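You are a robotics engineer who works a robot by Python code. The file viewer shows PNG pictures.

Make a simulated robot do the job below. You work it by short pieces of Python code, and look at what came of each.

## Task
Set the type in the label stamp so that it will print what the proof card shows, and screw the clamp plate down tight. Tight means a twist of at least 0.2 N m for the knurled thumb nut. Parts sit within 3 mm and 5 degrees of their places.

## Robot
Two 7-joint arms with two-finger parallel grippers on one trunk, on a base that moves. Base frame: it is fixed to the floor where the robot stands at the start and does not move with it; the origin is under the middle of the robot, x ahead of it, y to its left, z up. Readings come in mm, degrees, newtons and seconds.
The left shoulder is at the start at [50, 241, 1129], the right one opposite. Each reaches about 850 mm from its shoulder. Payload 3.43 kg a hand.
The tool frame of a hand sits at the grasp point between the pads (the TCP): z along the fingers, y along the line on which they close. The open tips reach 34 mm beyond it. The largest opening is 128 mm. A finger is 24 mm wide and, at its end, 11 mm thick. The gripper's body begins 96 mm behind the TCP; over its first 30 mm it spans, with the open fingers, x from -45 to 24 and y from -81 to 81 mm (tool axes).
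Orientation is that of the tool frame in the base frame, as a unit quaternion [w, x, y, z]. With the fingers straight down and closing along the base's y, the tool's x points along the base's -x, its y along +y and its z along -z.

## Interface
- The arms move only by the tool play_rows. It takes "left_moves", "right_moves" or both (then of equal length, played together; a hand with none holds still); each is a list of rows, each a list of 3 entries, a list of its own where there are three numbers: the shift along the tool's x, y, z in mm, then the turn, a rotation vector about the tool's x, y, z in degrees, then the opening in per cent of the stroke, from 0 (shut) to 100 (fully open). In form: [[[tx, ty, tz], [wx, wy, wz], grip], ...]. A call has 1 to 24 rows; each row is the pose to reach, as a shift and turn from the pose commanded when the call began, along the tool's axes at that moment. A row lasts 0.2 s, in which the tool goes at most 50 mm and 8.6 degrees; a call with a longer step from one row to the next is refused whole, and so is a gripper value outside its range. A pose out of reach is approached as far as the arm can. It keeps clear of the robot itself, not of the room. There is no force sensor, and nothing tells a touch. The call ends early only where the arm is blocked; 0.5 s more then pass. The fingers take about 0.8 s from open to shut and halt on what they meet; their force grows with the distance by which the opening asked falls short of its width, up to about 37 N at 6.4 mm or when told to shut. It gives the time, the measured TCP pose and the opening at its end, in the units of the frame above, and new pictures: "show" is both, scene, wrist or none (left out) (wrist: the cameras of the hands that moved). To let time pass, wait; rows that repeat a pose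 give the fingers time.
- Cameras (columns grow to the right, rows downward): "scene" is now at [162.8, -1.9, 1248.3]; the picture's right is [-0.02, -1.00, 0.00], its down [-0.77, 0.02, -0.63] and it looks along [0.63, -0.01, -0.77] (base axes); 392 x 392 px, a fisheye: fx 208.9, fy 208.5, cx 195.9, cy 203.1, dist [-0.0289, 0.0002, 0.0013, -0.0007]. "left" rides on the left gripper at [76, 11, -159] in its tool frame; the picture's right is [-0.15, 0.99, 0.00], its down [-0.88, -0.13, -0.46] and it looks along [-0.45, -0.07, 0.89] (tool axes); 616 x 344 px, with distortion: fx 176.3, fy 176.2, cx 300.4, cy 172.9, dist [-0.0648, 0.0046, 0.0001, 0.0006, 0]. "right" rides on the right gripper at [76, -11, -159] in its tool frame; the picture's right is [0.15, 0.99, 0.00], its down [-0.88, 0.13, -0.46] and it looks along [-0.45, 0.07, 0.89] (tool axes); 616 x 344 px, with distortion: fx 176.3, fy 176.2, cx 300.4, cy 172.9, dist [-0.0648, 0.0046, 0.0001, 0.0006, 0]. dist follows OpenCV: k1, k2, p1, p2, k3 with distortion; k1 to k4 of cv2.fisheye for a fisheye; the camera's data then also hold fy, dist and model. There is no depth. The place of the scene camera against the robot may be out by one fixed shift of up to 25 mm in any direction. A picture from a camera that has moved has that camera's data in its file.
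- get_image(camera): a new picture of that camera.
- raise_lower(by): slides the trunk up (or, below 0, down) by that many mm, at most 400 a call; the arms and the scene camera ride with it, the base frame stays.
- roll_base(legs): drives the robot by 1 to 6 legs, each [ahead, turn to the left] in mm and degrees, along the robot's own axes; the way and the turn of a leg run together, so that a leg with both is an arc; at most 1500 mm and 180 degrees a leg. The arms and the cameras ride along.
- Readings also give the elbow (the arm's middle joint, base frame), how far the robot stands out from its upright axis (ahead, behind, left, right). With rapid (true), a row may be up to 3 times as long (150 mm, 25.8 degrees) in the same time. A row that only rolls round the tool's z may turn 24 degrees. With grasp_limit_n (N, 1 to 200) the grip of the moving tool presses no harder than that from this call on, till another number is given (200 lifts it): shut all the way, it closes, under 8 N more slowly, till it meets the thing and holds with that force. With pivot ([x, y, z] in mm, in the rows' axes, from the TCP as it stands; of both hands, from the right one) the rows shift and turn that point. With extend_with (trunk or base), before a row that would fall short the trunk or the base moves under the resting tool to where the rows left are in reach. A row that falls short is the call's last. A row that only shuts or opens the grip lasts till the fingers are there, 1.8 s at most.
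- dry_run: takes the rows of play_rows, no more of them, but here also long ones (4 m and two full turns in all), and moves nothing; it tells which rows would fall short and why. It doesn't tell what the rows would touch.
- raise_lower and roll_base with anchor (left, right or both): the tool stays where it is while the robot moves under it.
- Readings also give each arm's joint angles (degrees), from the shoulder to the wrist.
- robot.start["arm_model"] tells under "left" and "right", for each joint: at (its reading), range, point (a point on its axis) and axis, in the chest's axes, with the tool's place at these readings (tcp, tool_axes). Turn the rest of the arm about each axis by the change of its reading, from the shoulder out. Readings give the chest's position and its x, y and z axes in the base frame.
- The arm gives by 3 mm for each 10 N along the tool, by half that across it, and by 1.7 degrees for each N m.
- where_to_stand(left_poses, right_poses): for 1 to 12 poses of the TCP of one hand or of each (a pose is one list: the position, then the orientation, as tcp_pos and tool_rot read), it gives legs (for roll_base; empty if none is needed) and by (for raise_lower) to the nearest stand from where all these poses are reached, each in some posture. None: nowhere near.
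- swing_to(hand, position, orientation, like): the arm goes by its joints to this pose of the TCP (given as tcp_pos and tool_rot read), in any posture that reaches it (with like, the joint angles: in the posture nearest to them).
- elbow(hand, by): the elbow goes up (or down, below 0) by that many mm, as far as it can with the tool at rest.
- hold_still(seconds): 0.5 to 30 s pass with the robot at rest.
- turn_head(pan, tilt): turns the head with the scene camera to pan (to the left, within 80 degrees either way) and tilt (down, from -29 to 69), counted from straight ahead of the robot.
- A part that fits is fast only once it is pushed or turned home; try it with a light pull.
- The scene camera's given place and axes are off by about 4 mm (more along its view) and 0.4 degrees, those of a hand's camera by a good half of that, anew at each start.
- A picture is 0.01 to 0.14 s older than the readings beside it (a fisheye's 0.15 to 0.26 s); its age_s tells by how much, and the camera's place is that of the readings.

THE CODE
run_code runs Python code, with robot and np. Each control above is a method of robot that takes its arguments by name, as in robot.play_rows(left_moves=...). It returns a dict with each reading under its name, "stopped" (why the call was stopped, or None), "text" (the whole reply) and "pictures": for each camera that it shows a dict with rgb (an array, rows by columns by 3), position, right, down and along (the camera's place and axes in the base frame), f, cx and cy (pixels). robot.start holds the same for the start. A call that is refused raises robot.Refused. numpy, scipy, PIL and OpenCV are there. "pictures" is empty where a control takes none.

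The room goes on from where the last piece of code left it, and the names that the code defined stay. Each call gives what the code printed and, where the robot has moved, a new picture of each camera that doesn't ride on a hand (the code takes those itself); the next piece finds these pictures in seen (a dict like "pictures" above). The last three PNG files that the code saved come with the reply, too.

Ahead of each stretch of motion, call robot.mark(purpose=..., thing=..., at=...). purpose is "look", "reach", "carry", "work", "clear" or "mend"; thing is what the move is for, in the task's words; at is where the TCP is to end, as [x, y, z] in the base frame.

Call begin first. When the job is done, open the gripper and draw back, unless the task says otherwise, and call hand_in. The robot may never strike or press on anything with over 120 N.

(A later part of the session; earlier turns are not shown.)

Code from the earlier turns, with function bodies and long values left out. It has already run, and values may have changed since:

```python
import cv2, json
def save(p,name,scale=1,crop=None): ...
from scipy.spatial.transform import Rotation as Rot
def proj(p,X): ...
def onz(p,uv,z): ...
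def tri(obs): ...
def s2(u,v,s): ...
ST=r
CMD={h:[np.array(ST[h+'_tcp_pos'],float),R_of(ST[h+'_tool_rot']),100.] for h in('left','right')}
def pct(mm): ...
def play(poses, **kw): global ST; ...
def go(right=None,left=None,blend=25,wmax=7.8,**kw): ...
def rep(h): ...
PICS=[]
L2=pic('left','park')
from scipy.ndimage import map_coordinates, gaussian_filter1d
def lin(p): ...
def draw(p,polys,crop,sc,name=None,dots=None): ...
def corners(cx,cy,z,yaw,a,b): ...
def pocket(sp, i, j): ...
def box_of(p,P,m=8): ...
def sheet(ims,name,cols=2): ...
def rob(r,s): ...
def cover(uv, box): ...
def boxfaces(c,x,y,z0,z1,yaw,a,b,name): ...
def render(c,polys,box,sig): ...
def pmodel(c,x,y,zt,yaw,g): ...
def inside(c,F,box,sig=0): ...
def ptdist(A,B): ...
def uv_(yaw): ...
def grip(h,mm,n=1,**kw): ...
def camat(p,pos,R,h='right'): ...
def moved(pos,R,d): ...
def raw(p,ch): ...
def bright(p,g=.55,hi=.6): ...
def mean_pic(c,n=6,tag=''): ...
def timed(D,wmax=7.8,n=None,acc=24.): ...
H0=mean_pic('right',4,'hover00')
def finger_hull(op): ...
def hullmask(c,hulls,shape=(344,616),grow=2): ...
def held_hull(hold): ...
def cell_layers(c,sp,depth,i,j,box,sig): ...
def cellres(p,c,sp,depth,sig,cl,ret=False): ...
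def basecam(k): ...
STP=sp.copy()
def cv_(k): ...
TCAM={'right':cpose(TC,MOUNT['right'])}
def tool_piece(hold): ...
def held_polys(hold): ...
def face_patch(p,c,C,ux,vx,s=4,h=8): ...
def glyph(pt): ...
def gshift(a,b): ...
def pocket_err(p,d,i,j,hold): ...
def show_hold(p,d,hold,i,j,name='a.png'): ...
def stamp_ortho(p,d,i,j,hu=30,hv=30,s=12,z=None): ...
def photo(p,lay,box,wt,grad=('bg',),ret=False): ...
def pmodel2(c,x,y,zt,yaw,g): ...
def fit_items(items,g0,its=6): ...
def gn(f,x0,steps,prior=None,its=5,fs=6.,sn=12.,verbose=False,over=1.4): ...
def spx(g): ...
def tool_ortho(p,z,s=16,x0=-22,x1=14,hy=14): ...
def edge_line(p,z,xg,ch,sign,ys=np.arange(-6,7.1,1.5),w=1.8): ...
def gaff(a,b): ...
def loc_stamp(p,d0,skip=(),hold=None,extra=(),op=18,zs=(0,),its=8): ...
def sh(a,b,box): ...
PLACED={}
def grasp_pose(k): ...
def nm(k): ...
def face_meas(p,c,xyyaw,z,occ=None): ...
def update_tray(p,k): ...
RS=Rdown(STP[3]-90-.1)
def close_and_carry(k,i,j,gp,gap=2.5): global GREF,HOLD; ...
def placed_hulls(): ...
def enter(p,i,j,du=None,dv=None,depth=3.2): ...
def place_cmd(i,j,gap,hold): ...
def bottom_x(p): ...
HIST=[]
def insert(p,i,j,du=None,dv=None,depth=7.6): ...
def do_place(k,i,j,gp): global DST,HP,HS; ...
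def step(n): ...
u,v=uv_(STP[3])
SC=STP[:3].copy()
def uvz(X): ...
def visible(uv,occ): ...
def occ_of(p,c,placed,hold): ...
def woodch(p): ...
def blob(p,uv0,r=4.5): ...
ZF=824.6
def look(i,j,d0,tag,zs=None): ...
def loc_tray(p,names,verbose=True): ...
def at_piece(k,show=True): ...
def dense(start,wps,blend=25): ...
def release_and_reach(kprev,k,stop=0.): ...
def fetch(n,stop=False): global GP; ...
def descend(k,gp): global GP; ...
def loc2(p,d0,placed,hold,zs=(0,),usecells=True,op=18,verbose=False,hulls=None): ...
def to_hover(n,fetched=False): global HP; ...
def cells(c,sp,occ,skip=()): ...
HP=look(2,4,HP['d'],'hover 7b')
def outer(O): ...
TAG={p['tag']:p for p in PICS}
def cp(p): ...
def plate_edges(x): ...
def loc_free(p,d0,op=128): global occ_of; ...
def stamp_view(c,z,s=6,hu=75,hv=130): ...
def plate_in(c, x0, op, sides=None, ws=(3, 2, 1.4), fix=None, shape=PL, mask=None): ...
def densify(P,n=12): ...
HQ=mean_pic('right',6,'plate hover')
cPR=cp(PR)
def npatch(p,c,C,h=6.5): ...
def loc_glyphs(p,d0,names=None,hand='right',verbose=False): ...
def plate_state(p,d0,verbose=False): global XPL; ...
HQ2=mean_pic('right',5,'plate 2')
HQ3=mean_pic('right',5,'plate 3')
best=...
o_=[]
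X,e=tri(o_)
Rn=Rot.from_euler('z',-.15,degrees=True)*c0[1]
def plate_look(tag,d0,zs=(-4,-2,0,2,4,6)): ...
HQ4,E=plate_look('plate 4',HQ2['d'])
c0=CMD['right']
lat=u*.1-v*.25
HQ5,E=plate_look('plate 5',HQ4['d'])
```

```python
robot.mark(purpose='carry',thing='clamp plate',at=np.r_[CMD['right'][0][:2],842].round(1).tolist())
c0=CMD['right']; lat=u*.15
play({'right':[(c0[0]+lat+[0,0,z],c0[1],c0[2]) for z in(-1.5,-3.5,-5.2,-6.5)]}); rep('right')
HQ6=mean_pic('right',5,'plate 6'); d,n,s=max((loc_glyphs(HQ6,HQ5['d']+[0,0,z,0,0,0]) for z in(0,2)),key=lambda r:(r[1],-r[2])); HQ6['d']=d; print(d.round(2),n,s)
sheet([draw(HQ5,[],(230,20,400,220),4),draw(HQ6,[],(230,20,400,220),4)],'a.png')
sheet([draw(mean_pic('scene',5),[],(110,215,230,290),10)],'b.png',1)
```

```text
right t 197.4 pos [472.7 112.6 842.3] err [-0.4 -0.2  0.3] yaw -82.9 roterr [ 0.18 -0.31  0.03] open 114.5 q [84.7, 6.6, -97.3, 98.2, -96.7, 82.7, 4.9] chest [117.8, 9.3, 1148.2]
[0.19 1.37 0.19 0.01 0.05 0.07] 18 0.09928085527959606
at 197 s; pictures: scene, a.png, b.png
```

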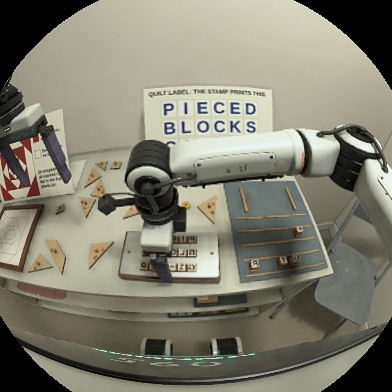

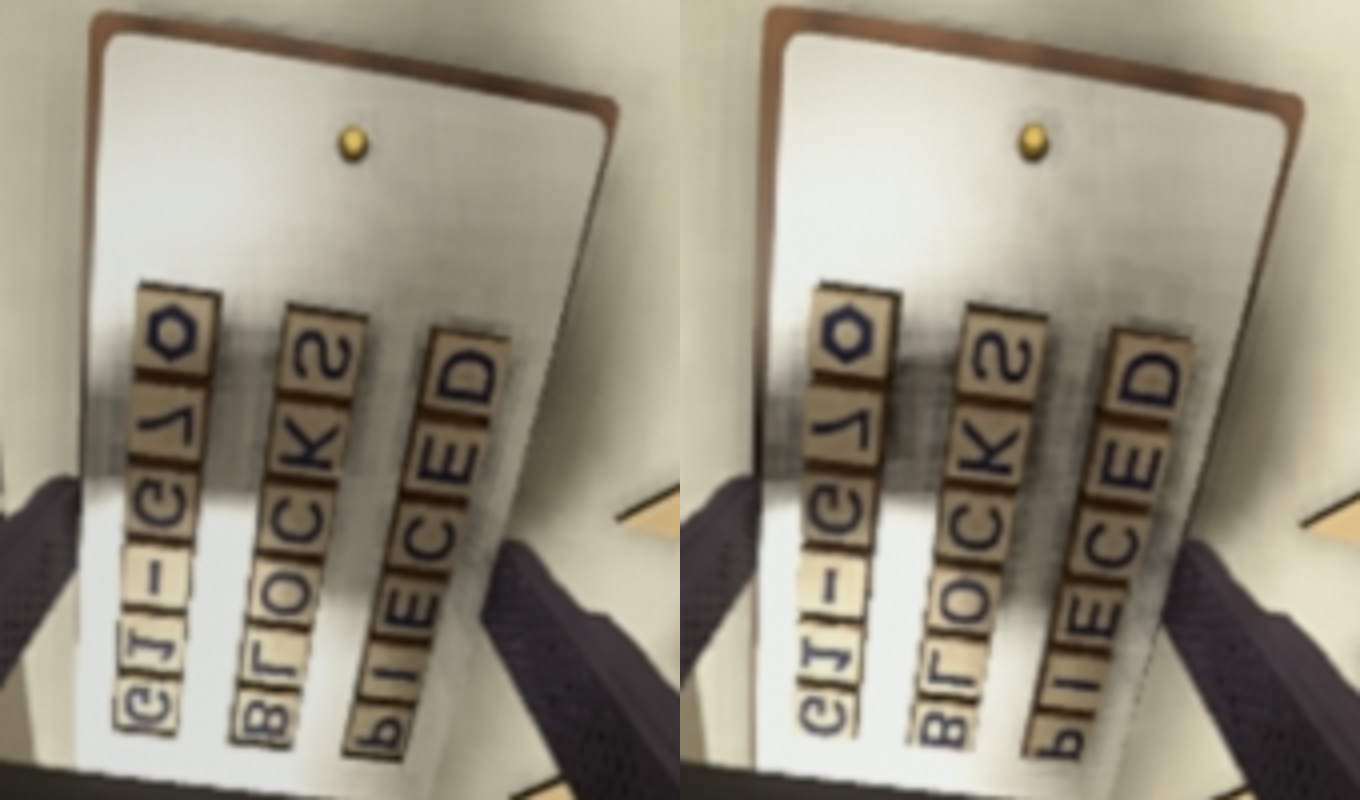

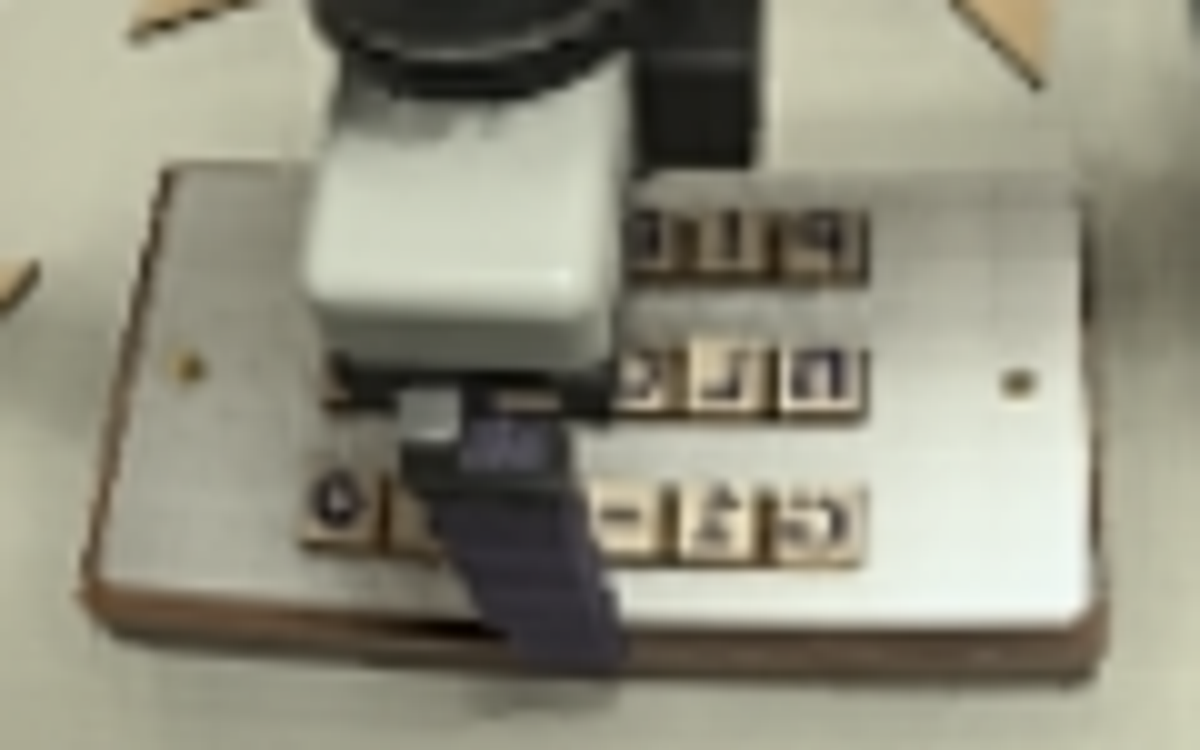

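```python
def dark_spot(p,uv0,r=3.):
    I=lin(p)[...,1]; uv=np.array(uv0,float)
    for it in range(6):
        x0,y0=np.round(uv).astype(int); yy,xx=np.mgrid[y0-8:y0+9,x0-8:x0+9]; rr=np.hypot(xx-uv[0],yy-uv[1]); a=I[y0-8:y0+9,x0-8:x0+9]
        bgv=np.median(a[(rr>r+.5)&(rr<r+2)]); w=np.clip(bgv-a-.15*bgv,0,None)*(rr<r+.5); uv=np.array([(w*xx).sum(),(w*yy).sum()])/w.sum()
    return uv
NV=[cp(TAG['at K']),cp(TAG['at 1']),cp(HQ),cp(HP),cp(HIST[-4][1]),cp([h for h in HIST if h[0]=='S'][0][1]),cp([h for h in HIST if h[0]=='D'][0][1]),camat(H0,*moved(*H0['cmd'][:2],np.r_[1.3,1.4,-1,0,0,0]))]
X=np.array([640,104,798.])
X,_=tri([(NV[0],(69.3,54.2)),(NV[1],(427.8,198.2)),(NV[2],(408.7,182.9))])
o_=[(c,dark_spot(c,proj(c,[X])[0])) for c in NV]; N1,e=tri(o_); print(N1.round(2),np.array(e).tolist())
def circ(C,r,n=40): a=np.linspace(0,2*np.pi,n,endpoint=False); return np.asarray(C)+np.c_[r*np.cos(a),r*np.sin(a),0*a]
ims=[]
for c in NV[:6]:
    b=proj(c,[N1-[0,0,6]])[0].round().astype(int); ims.append(draw(c,[circ(N1,14),circ(N1-[0,0,10],14),circ(N1,3)],(b[0]-21,b[1]-21,b[0]+21,b[1]+21),11))
sheet(ims,'a.png',3)
# table height from the mat's and table's corners
print('mat corner',tri([(cp(TAG['at K']),s2(1078,42,2.4)),(cp(TAG['at C1']),s2(998,464,2.4)),(cv_('R2'),s2(865,356,2))]))
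print('nut 2',tri([(cv_('L1'),s2(656,411,2)),(cv_('S3'),s2(391,473,3)),(cv_('S0'),s2(311,448,3))]))
```

```text
[642.52 104.63 791.07] [[-0.1, 0.2], [-0.4, -0.7], [-0.0, 0.1], [0.3, 0.0], [-0.1, 0.0], [0.5, 0.2], [0.6, 0.4], [-0.7, -0.4]]
mat corner (array([ 805.89539812, -249.26774554,  788.40046718]), [array([-0.5,  0.3]), array([ 0.3, -0.2]), array([-0.1,  0.3])])
nut 2 (array([810.28062979, 338.21807108, 789.09749054]), [array([-0.3,  0.4]), array([-0.1,  0.2]), array([-0.1,  0.1])])
at 197 s; pictures: a.png
```

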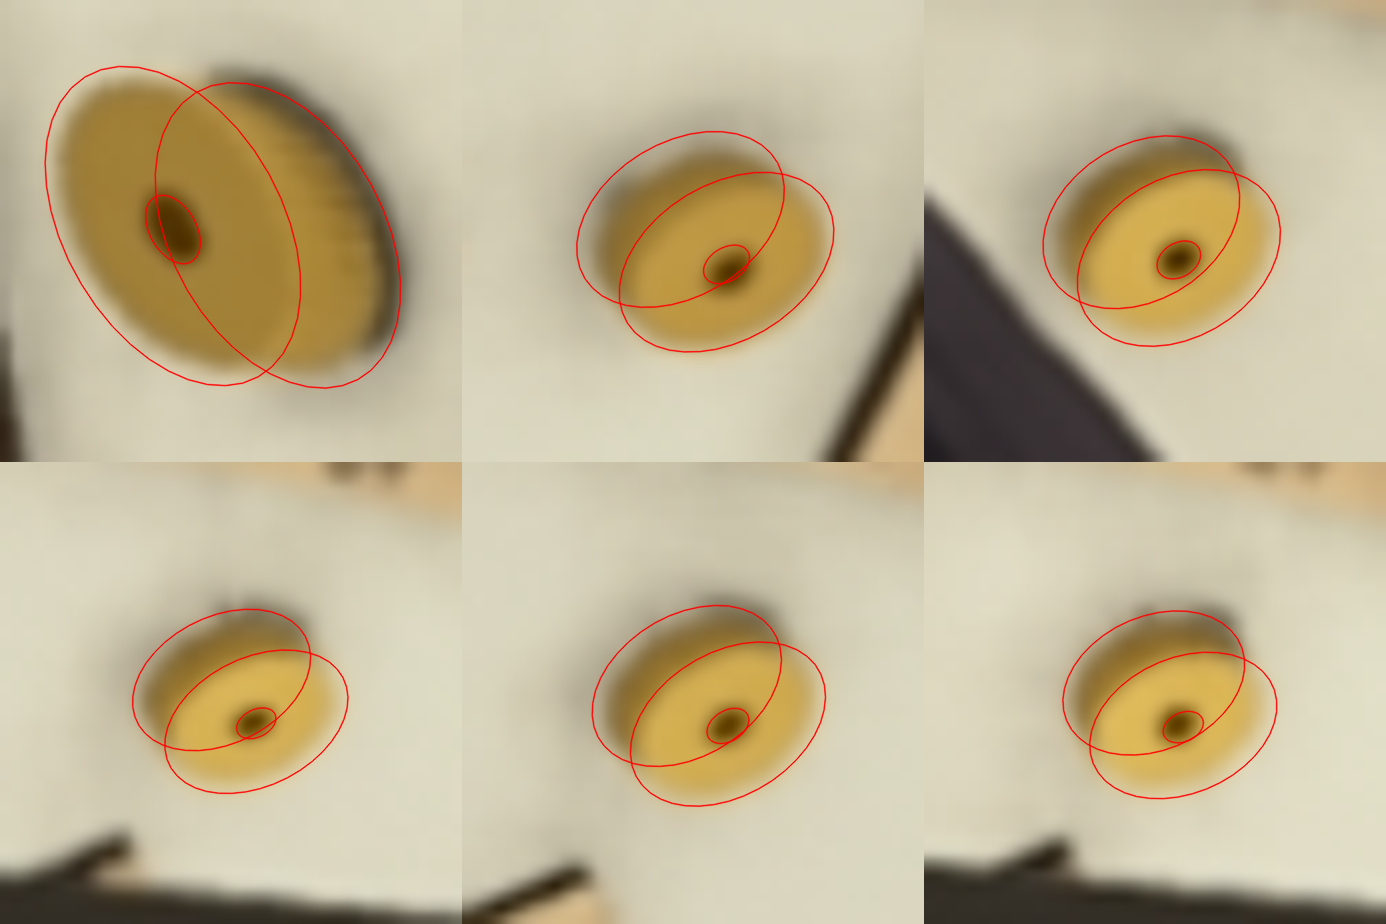

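```python
for c in(cp(TAG['at 1']),cp(TAG['at K']),cp(TAG['at 7'])):
    zs=np.arange(776,792,1.); P0_=SC-v*120+u*np.linspace(25,55,15)[:,None]
    print([ (int(z),int(np.mean(map_coordinates(lin(c)[...,2]*1000,proj(c,np.c_[P0_[:,:2],np.full(15,z)]).T[::-1],order=3)))) for z in zs])
def cyl(c,C,r,h,name,n=24):
    t=circ(C,r,n); b=t-[0,0,h]; out=[]
    hull=np.vstack([t,b]); uvh=proj(c,hull).astype(np.float32); idx=cv2.convexHull(uvh,returnPoints=False)[:,0]
    return [(name+'s',hull[idx]),(name+'t',t)]
def nutres(c,C,r,h,bx,wt,sig=.75): 
    return photo(c,render(c,cyl(c,C,r,h,'n')+[('hole',circ(C,3,16))],bx,sig),bx,wt,('bg','ns'))
its=[]
for c in NV[:4]:
    c.pop('lin',None); c.pop('wl',None); bx=box_of(c,[circ(N1,13),circ(N1-[0,0,8],13)],4); its.append((c,bx,np.ones((bx[3]-bx[1],bx[2]-bx[0]))))
def chroma(c):
    q=dict(c); Lc=lin(c); s=(Lc[...,0]-1.25*Lc[...,2]); q['lin']=np.clip(np.stack([s,s,Lc[...,1]*.3],-1),-1,1); q['wl']=np.full(s.shape,200.); return q
its=[(chroma(c),bx,wt) for c,bx,wt in its]
F=lambda x:np.concatenate([nutres(c,np.r_[N1[:2]+x[2+2*i:4+2*i],N1[2]],x[0],x[1],bx,wt) for i,(c,bx,wt) in enumerate(its)])
x,sd,e=gn(F,np.r_[13,8,np.zeros(8)],np.full(10,.1),its=8); print(x.round(2),sd.round(2))
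ims=[]
for c in(cp(TAG['at 1']),cp(TAG['at K']),cp(TAG['at 7']),cPR):
    B=SC-v*100; b=proj(c,[B+[0,0,7]])[0].round().astype(int)
    if b[1]>12: bx=(b[0]-12,b[1]-12,b[0]+12,b[1]+12); ims+=[draw(c,[],bx,16),draw(c,[circ(B,3),circ(B+[0,0,10],3),circ(B+[0,0,15],2.3)],bx,16)]
sheet(ims,'a.png',4)
```

```text
[(776, 269), (777, 266), (778, 261), (779, 247), (780, 221), (781, 182), (782, 136), (783, 92), (784, 58), (785, 37), (786, 28), (787, 26), (788, 27), (789, 29), (790, 31), (791, 33)]
[(776, 286), (777, 268), (778, 245), (779, 213), (780, 167), (781, 110), (782, 58), (783, 26), (784, 15), (785, 14), (786, 17), (787, 19), (788, 20), (789, 22), (790, 23), (791, 25)]
[(776, 229), (777, 227), (778, 223), (779, 215), (780, 198), (781, 170), (782, 134), (783, 97), (784, 66), (785, 45), (786, 36), (787, 34), (788, 35), (789, 39), (790, 42), (791, 44)]
[13.17  8.34  0.11  0.02  1.05  1.02 -0.13  0.19 -0.74  0.03] [0.04 0.14 0.05 0.08 0.08 0.08 0.07 0.06 0.09 0.07]
at 197 s; pictures: a.png
```

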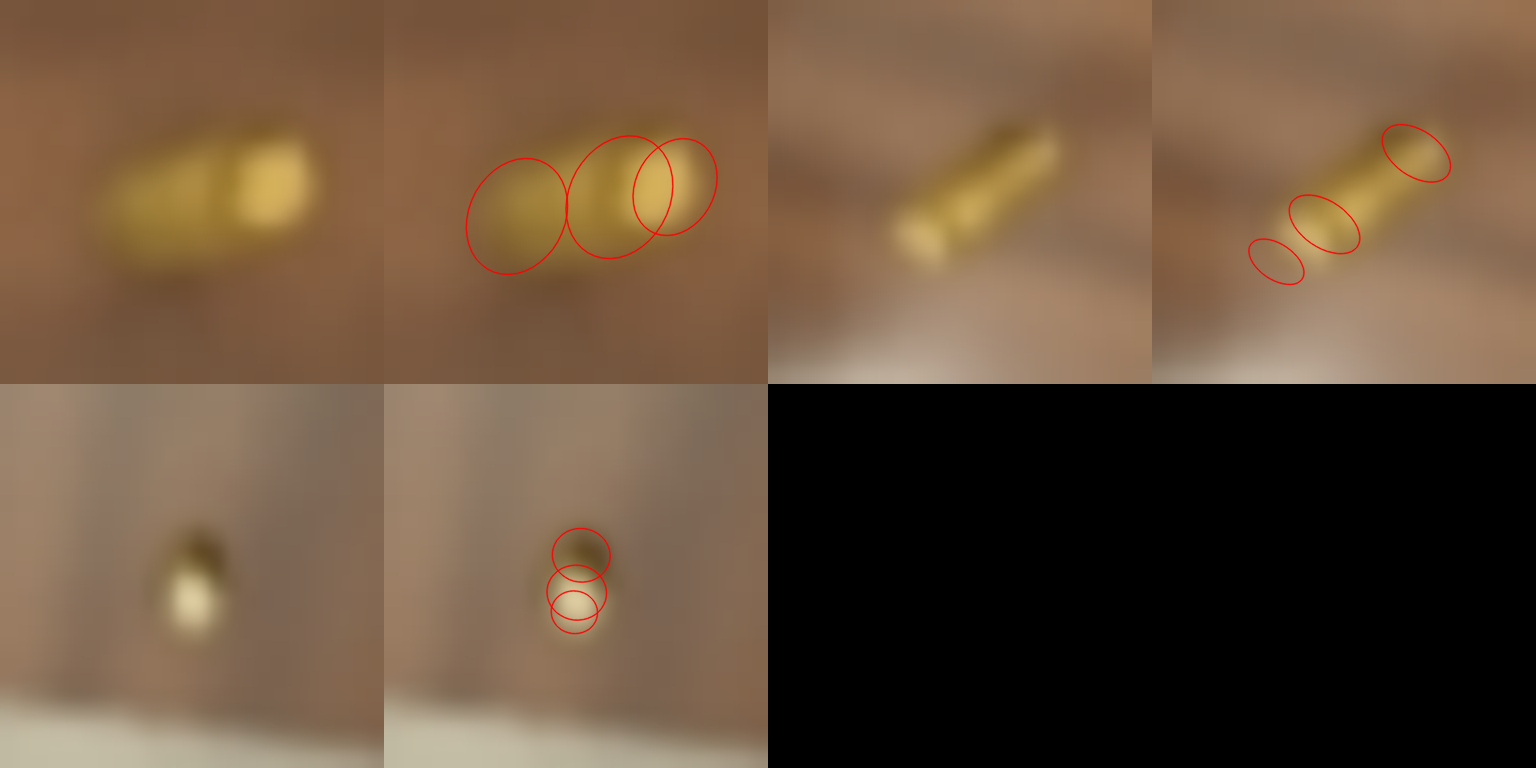

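```python
c0=CMD['right']; robot.mark(purpose='clear',thing='clamp plate',at=c0[0].round(1).tolist())
grip('right',128); c0=CMD['right']
pn=np.array([642.6-.3,104.6-1.,818.8]); robot.mark(purpose='reach',thing='thumb nut',at=pn.round(1).tolist())
go([(c0[0]+[0,0,15],c0[1],100,18),(np.r_[c0[0][:2],885],c0[1],100),(np.r_[(c0[0][:2]+pn[:2])/2,885],RS,100),(np.r_[pn[:2],880],RS,pct(37)),(pn+[0,0,22],RS,pct(37),18),(pn,RS,pct(37),9)]); rep('right')
NP=mean_pic('right',5,'at nut1')
def nut_in_tool(p,x0,hand='right',op=37,Rn=None):
    tc=dict(TCAM[hand],rgb=p['rgb']); uv=dark_spot(tc,proj(tc,[x0])[0],3.5); return uv,onz(tc,uv,x0[2])[0]
uv,xn=nut_in_tool(NP,np.array([0,0,27.]))
tc=dict(TCAM['right'],rgb=bright(NP,.8,.9)['rgb']); print(uv,xn.round(2))
sheet([draw(tc,[],(270,120,340,190),10),draw(tc,[circ(xn,13.1),circ(xn+[0,0,8.3],13.1),circ(xn,3)],(270,120,340,190),10)],'a.png')
save(mean_pic('scene',5),'b.png',10,(110,215,230,290))
```

```text
right t 200.8 pos [642.7 103.  817.7] err [ 0.4 -0.6 -1.1] yaw -82.5 roterr [-0.17  0.15 -0.07] open 37.1 q [82.1, 2.3, -95.8, 59.0, -93.7, 80.9, -30.4] chest [117.9, 9.3, 1148.2]
[302.80509315 157.73373401] [ 0.73  0.73 27.  ]
at 201 s; pictures: scene, a.png, b.png
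```

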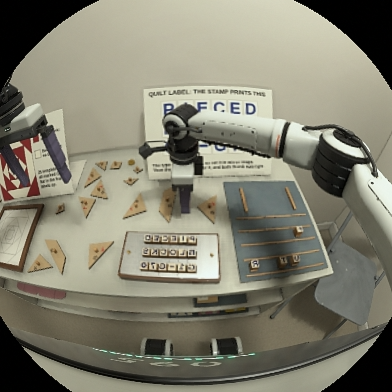

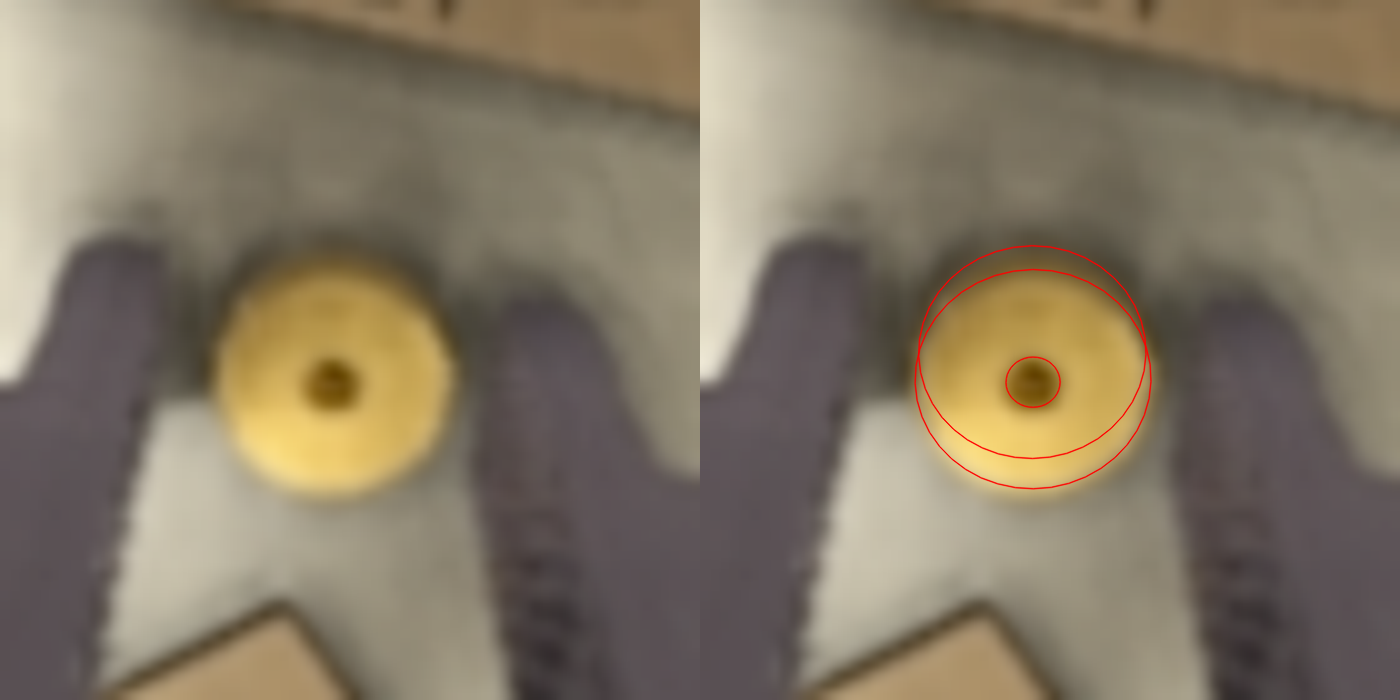

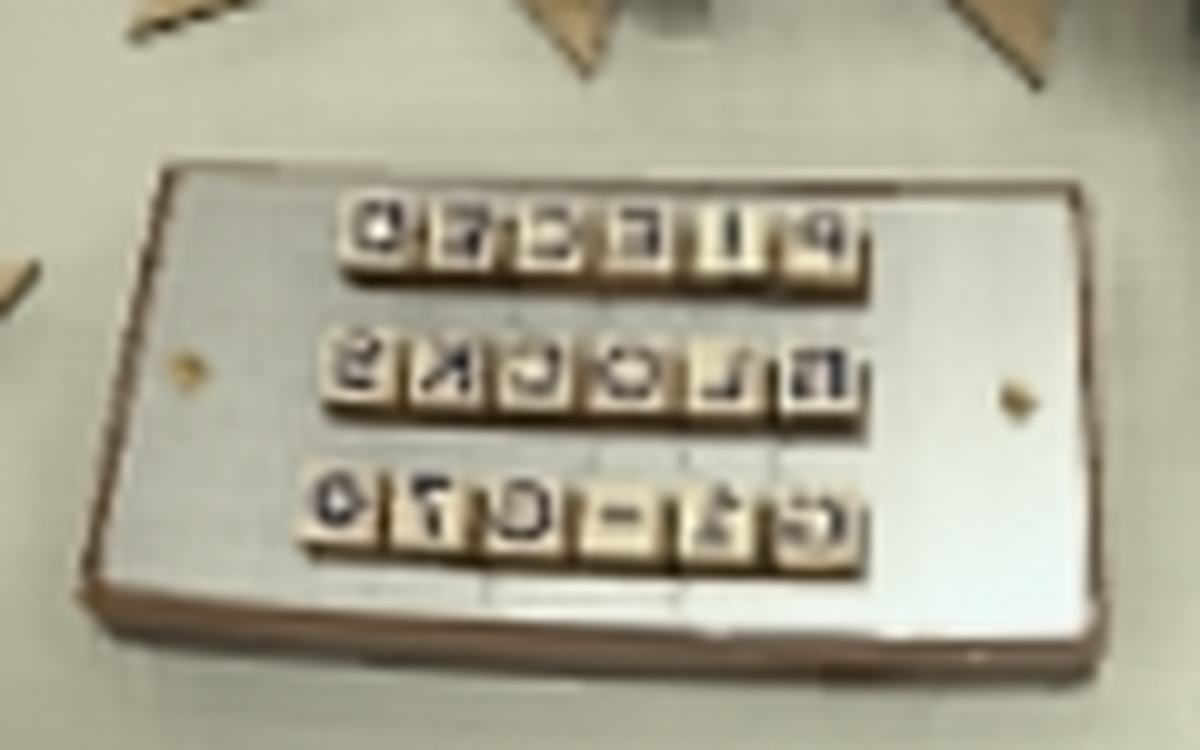

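```python
c0=CMD['right']; play({'right':[(c0[0]+c0[1].apply([.4,.7,0]),c0[1],c0[2])]}); grip('right',20); rep('right'); c0=CMD['right']
NG=mean_pic('right',5,'hold nut1'); uv,xn=nut_in_tool(NG,np.array([0,0,27.])); print(uv,xn.round(2))
SR=SC-v*100; STIP=SC[2]+13
if 24<ST['right_opening']<28:
    tn=np.r_[SR[:2],STIP+4+8.3+27]-RS.apply([xn[0],0,0])-np.array([.3,1.,-.7])
    robot.mark(purpose='carry',thing='thumb nut',at=(tn-[0,0,8]).round(1).tolist())
    go([(c0[0]+[0,0,25],c0[1],c0[2],20),(np.r_[c0[0][:2],885],RS,c0[2]),(np.r_[tn[:2],885],RS,c0[2]),(tn,RS,c0[2],10)]); rep('right')
    NH=mean_pic('right',6,'nut1 hover'); uv,xn=nut_in_tool(NH,np.array([0,0,27.])); print(uv,xn.round(2))
    save(NH,'a.png',6,(200,0,420,220))
```

```text
right t 202.5 pos [643.3 103.7 818.1] err [ 0.4 -0.4 -0.7] yaw -82.5 roterr [-0.26  0.23 -0.07] open 24.8 q [82.1, 1.9, -95.7, 58.4, -93.6, 81.0, -30.7] chest [117.8, 9.3, 1148.2]
[301.30285081 158.23458134] [-0.11 -0.82 27.  ]
right t 204.9 pos [485.4  15.8 859.4] err [-0.5  1.4 -0.2] yaw -82.5 roterr [-0.26  0.23 -0.07] open 24.8 q [85.8, 25.0, -95.9, 113.3, -96.3, 84.7, 1.0] chest [117.9, 9.2, 1148.2]
[302.0692513  158.18832434] [7.0e-02 1.0e-02 2.7e+01]
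at 205 s; pictures: scene, a.png
```

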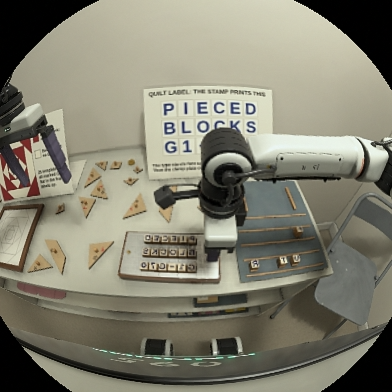

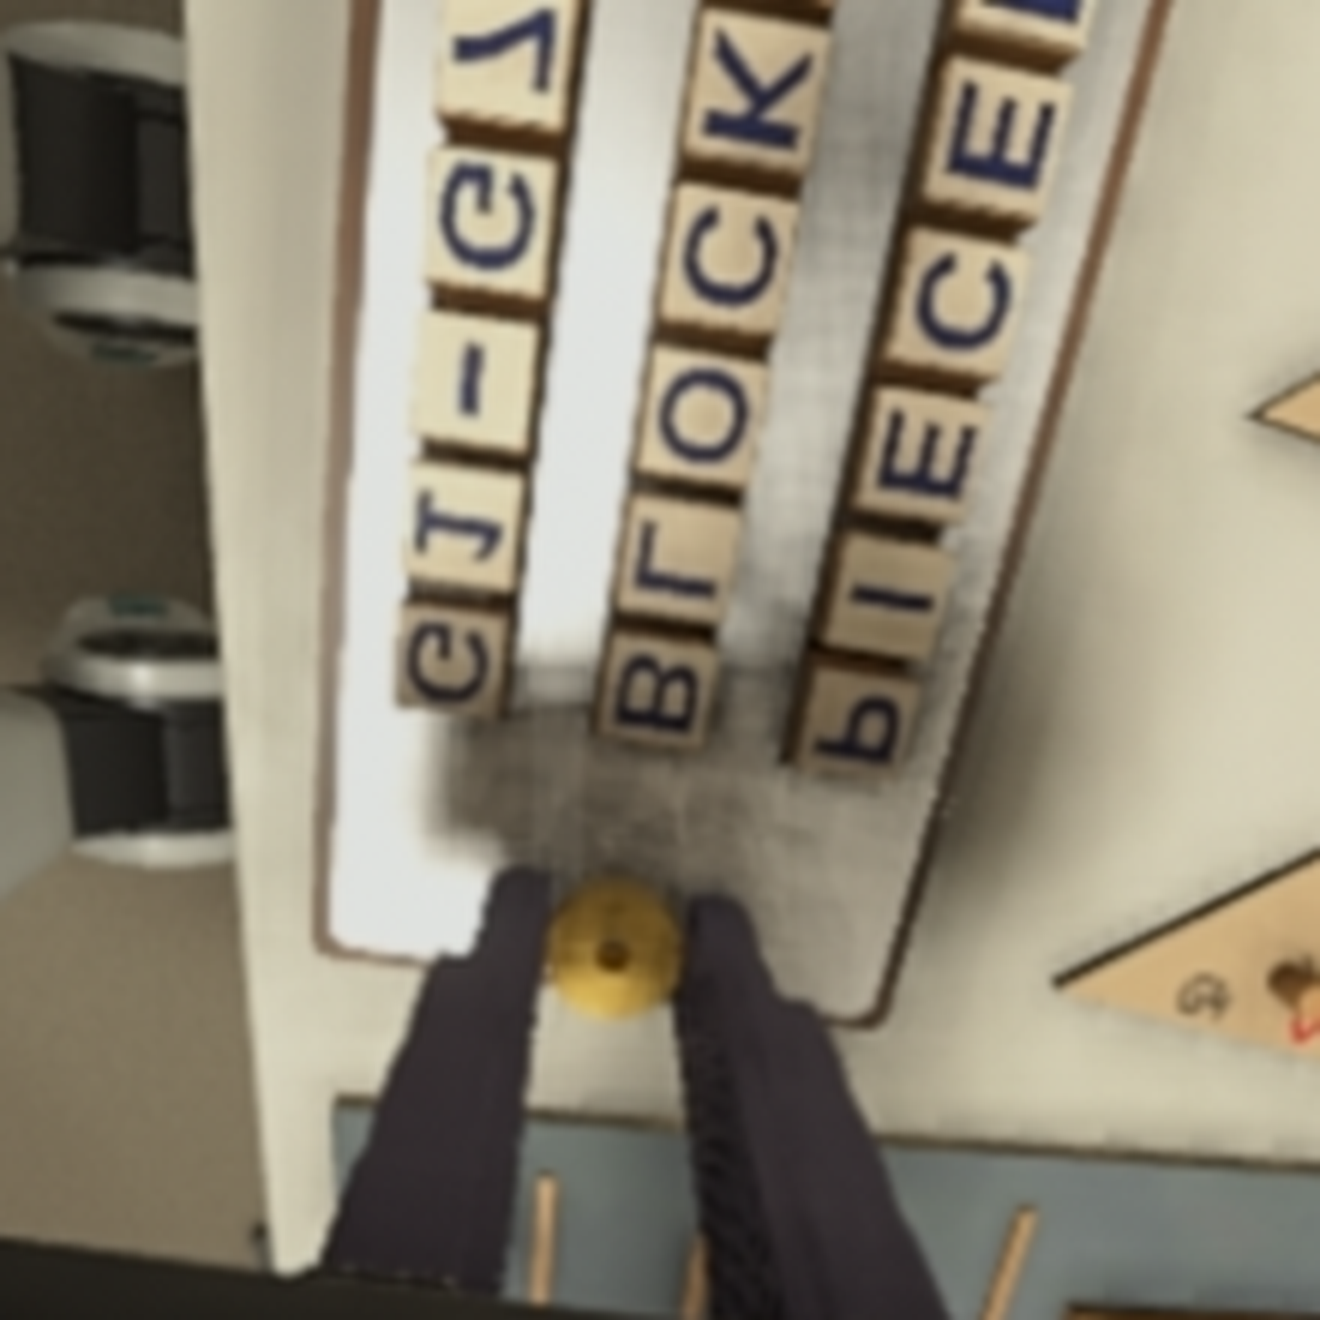

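```python
def nut_fit(p,x0,hand='right',op=25,R=None):
    # outline of the nut's top and side between the fingers, in the tool frame; z stays as given
    tc=dict(TCAM[hand],rgb=p['rgb']); Lc=lin(tc); s=Lc[...,0]-1.25*Lc[...,2]
    q=dict(tc); q['lin']=np.stack([s,Lc[...,2],Lc[...,1]*.5],-1); q['wl']=np.full(s.shape,300.)
    Rm=np.eye(3) if R is None else R
    def polys(x):
        C=np.r_[x[:2],x0[2]]; t=C+(circ([0,0,0],x[2],24))@Rm.T; b=t+Rm@np.array([0,0,8.3]); hull=np.vstack([t,b]); idx=cv2.convexHull(proj(tc,hull).astype(np.float32),returnPoints=False)[:,0]
        return [('ns',hull[idx]),('nt',t),('hole',C+circ([0,0,0],3.1,16)@Rm.T)]
    bx=box_of(tc,[P for _,P in polys(np.r_[x0[:2],13.])],4); occ=hullmask(tc,finger_hull(op),grow=0); wt=(~occ[bx[1]:bx[3],bx[0]:bx[2]]).astype(float)
    x,sd,e=gn(lambda x:photo(q,render(tc,polys(x),bx,.8),bx,wt,('bg','nt','ns')),np.r_[x0[:2],13.1],[.1,.1,.1],(np.r_[x0[:2],13.1],np.r_[3,3,.3]),its=8)
    return x,polys(x),bx
for p,op in((NP,37),(NG,25),(NH,25)): print(nut_fit(p,np.array([0,0,27.3]),op=op)[0].round(2))
RIGHTSET=['P','I','E1','C1','B','L','O','C2','G2','1','-','G1']
d,n,s=loc_glyphs(NH,np.r_[.3,1,-.7,0,0,0],RIGHTSET,verbose=True); NH['d']=d; print(d.round(2),n,s)
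NUT=np.r_[nut_fit(NH,np.array([0,0,27.3]))[0][:2],27.3]
def nut_pos(p,nut): pos,R=moved(*p['cmd'][:2],p['d']); return uvz(pos+R.apply(nut+[0,0,8.3]))[0]
print('nut underside u,v,z',nut_pos(NH,NUT).round(2))
x,pl,bx=nut_fit(NH,NUT); tc=dict(TCAM['right'],rgb=bright(NH,.8,.9)['rgb']); sheet([draw(tc,[],(280,135,325,180),14),draw(tc,[P for _,P in pl],(280,135,325,180),14)],'a.png')
```

```text
[ 0.32  0.44 13.05]
[-0.41 -0.93 13.52]
[-0.28  0.12 13.79]
[('P', 0.96), ('I', 0.95), ('E1', 0.95), ('C1', 0.96), ('B', 0.92), ('L', 0.97), ('O', 0.96), ('C2', 0.97), ('G2', 0.93), ('1', 0.97), ('-', 0.98), ('G1', 0.96)] [[0.1, -0.28], [0.02, 0.02], [0.07, -0.01], [0.04, 0.14], [-0.0, -0.04], [0.12, -0.1], [-0.05, 0.11], [0.05, 0.03], [-0.08, -0.2], [-0.23, 0.04], [-0.07, 0.05], [-0.04, 0.05]]
[ 0.    1.39 -1.59 -0.1   0.05  0.02] 12 0.10625173714886071
nut underside u,v,z [ -0.16 -99.8   15.81]
at 205 s; pictures: a.png
```

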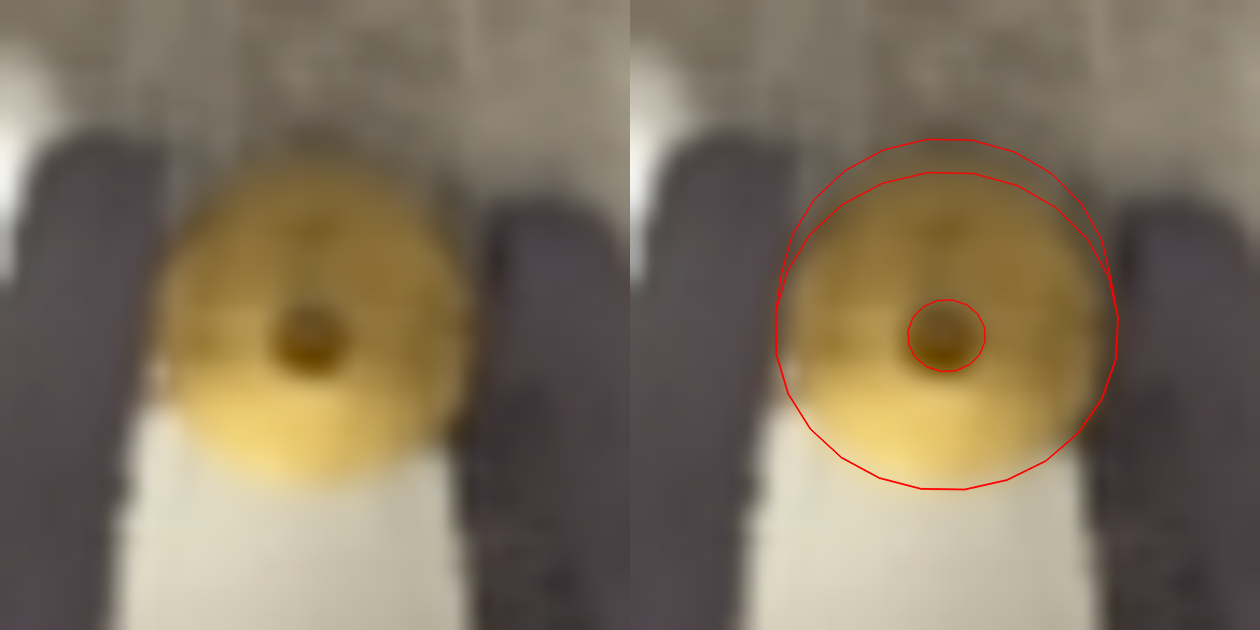

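```python
def nut_look(tag,d0,names=RIGHTSET,zs=(0,2,4,-2)):
    p=mean_pic('right',5,tag); best=None
    for z in zs:
        try:
            r_=loc_glyphs(p,d0+[0,0,z,0,0,0],names)
            if best is None or (r_[1],-r_[2])>(best[1],-best[2]): best=r_
        except Exception as ex: pass
    p['d']=best[0]; x=nut_fit(p,NUT)[0]; print(tag,'d',best[0].round(2),best[1],round(best[2],2),'nut in tool',x.round(2),'underside',nut_pos(p,NUT).round(2))
    draw(dict(TCAM['right'],rgb=bright(p,.8,.9)['rgb']),[],(265,115,345,185),12,'a.png'); return p
c0=CMD['right']; lat=u*.1-v*.1
play({'right':[(c0[0]+lat+[0,0,z],c0[1],c0[2]) for z in(-1.5,-3.5,-5.5,-7.5)]}); rep('right')
NH2=nut_look('nut1 on',NH['d']); print([l for l in ST['text'].split('\n') if 'allow' in l])
```

```text
right t 205.9 pos [486.   15.5 852.1] err [0.  1.2 0. ] yaw -82.5 roterr [-0.26  0.23 -0.07] open 24.8 q [85.2, 24.9, -96.4, 113.1, -97.1, 84.2, 1.0] chest [117.8, 9.3, 1148.2]
nut1 on d [ 0.35  2.02 -0.33 -0.09  0.05  0.15] 12 0.12 nut in tool [-0.29  0.77 13.91] underside [  0.37 -99.32   9.57]
["right joints allow a turn about the tool's z of: [170.0, -170.0]"]
at 206 s; pictures: scene, a.png
```

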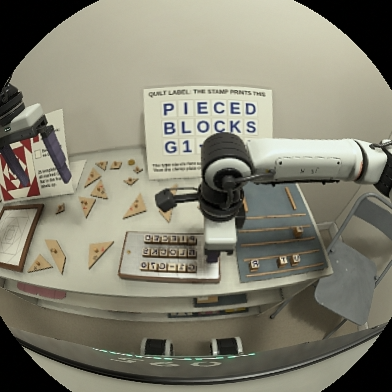

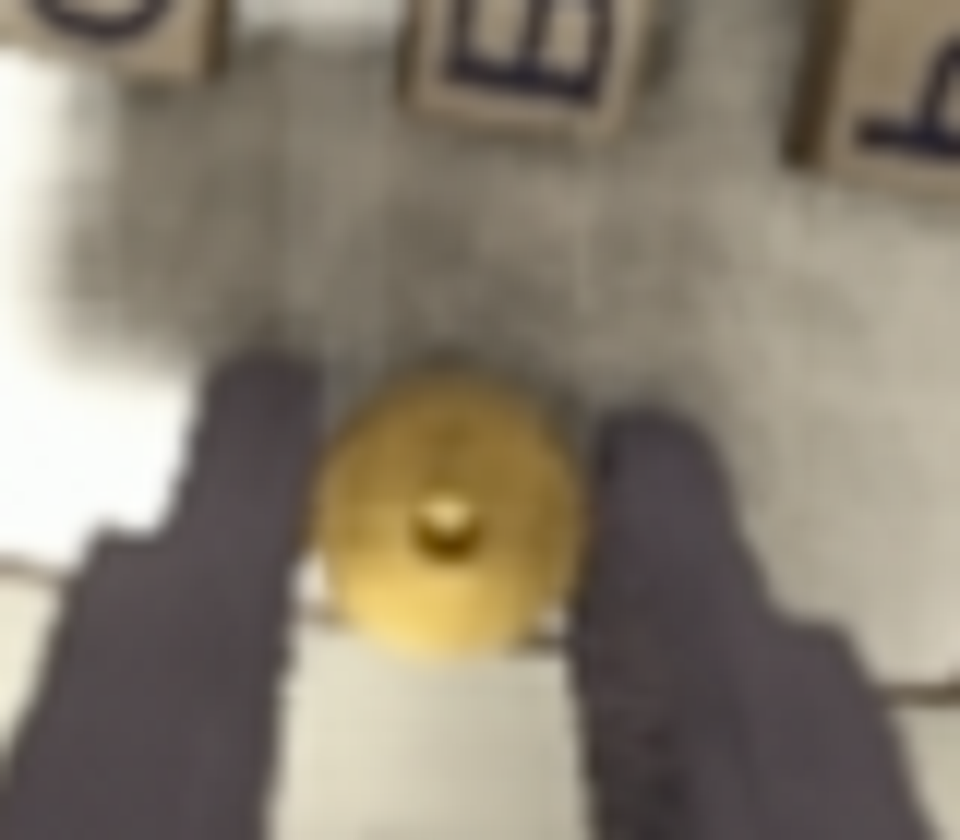

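```python
def roll(h,deg,dz=0.,g=None,rate=22.5,**kw):
    c=CMD[h]; n=max(1,int(np.ceil(abs(deg)/rate))); w=np.ones(n+1 if n>1 else n)
    if len(w)>2: w[0]=w[-1]=.5
    s=np.cumsum(w)/w.sum(); g=c[2] if g is None else pct(g)
    return play({h:[(c[0]+c[1].apply([0,0,dz*f]),c[1]*Rot.from_euler('z',deg*f,degrees=True),g) for f in s]},**kw)
LA=mean_pic('left',6,'before turn')
robot.mark(purpose='work',thing='thumb nut',at=(CMD['right'][0]-[0,0,6]).round(1).tolist())
try:
    roll('right',162,1.5)
except robot.Refused as ex: print('refused',ex)
rep('right'); print([l for l in ST['text'].split('\n') if 'allow' in l])
LB=mean_pic('left',6,'after turn'); T1=mean_pic('right',5,'turn1'); save(T1,'a.png',5,(170,20,450,230)); save(LB,'b.png',4,(0,40,300,220))
```

```text
right t 208.1 pos [485.1  14.  851.9] err [-0.9 -0.3  1.3] yaw 115.3 roterr [ 0.19 -0.12 -0.29] open 24.8 q [78.3, 25.6, -89.1, 113.5, -101.4, 90.2, 162.1] chest [117.6, 9.3, 1148.0]
["right joints allow a turn about the tool's z of: [10.0, -330.0]"]
at 208 s; pictures: scene, a.png, b.png
```

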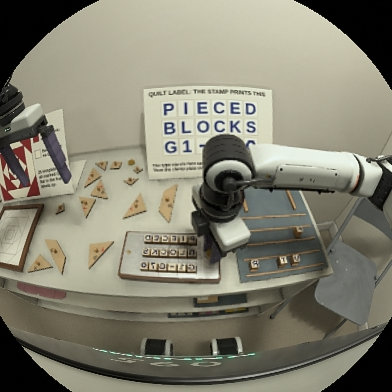

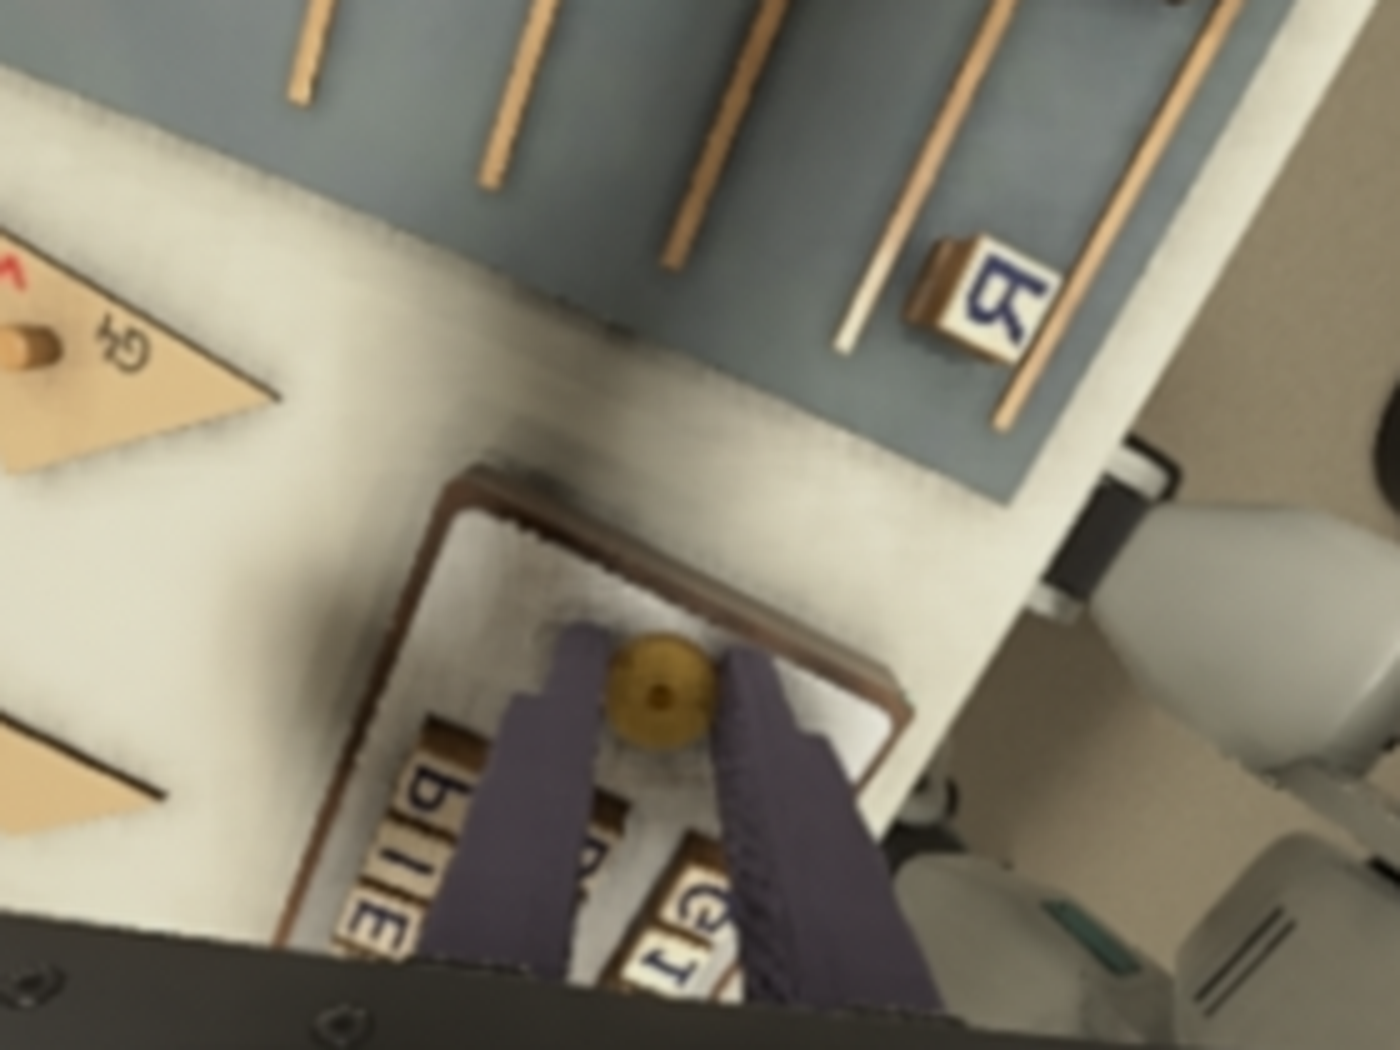

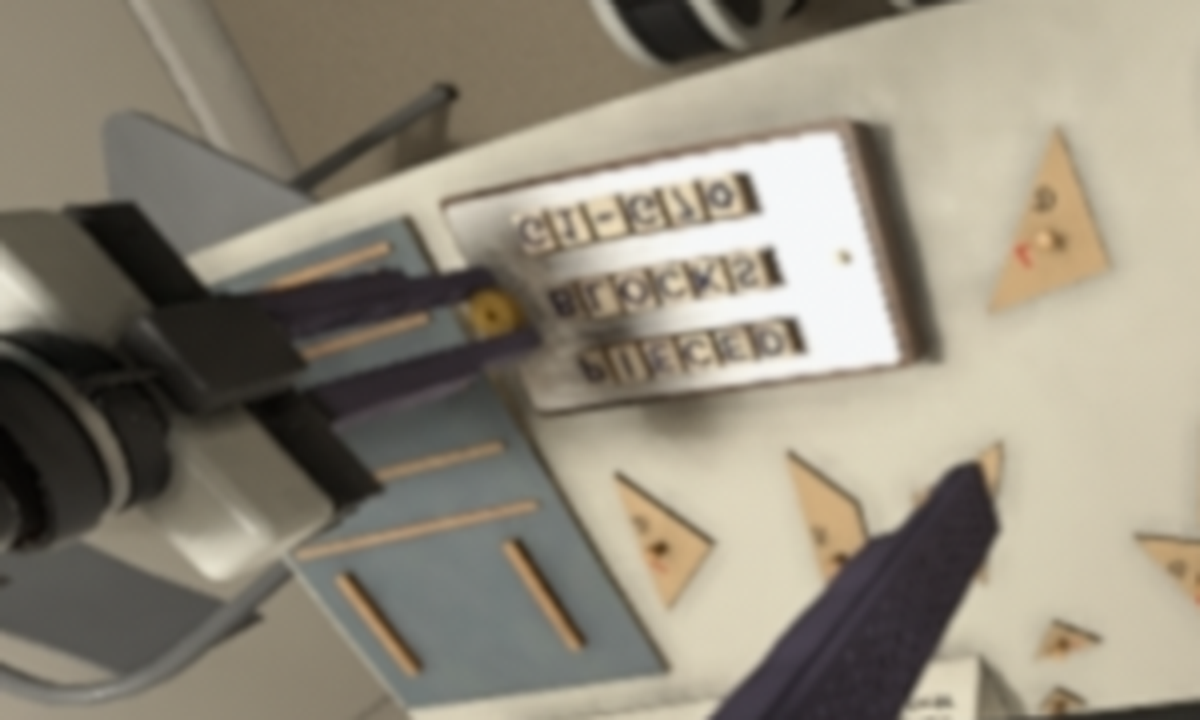

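```python
def stamp_moved(a,b):
    return {n:sh(a,b,bx) for n,bx in(('left end',(195,62,240,135)),('type left',(165,80,200,135)),('near corner',(105,82,130,100)),('triangle',(240,65,285,125)),('tri2',(148,152,184,196)),('mat rests',(75,168,170,215)))}
print(stamp_moved(LA,LB)); print(stamp_moved(L2,LB)['triangle'],stamp_moved(L2,LB)['tri2'])
def vis_names(p,d0,op,hand='right'):
    c=camat(p,*moved(*p['cmd'][:2],d0),hand); occ=hullmask(TCAM[hand],finger_hull(op),grow=0)
    return [k for k in PLACED if visible(proj(c,densify(corners(*pocket(STP,*PLACED[k])[:2],ZF,STP[3],12,12),3)),occ).all()]
nmv=vis_names(T1,NH2['d'],25); print(nmv)
d,n,s=loc_glyphs(T1,np.r_[0,1,1,0,0,0],['P','I','E1','G2','1'],verbose=True); T1['d']=d; print(d.round(2),n,s,nut_pos(T1,NUT).round(2))
sheet([draw(dict(TCAM['right'],rgb=bright(p,.8,h)['rgb']),[],(285,140,320,175),16) for p,h in((NH2,.9),(T1,.55))],'a.png')
sheet([draw(p,[],(110,105,140,132),20) for p in(LA,LB)],'b.png')
```

```text
{'left end': array([-0.001,  0.158], dtype=float32), 'type left': array([0.09 , 0.174], dtype=float32), 'near corner': array([-0.437,  0.553], dtype=float32), 'triangle': array([0.069, 0.231], dtype=float32), 'tri2': array([0.025, 0.11 ], dtype=float32), 'mat rests': array([ 0.019, -0.025], dtype=float32)}
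[0.137 0.026] [0.093 0.259]
[]
[('P', 0.94), ('I', 0.96), ('E1', 0.91), ('G2', 0.84), ('1', 0.94)] [[-0.01, 0.14], [-0.04, -0.04], [-0.03, -0.03], [-0.0, 0.01], [0.08, -0.07]]
[ 0.36  0.57  1.21 -0.1   0.04  0.38] 5 0.05962432326065534 [  -0.14 -100.27    9.61]
at 208 s; pictures: a.png, b.png
```

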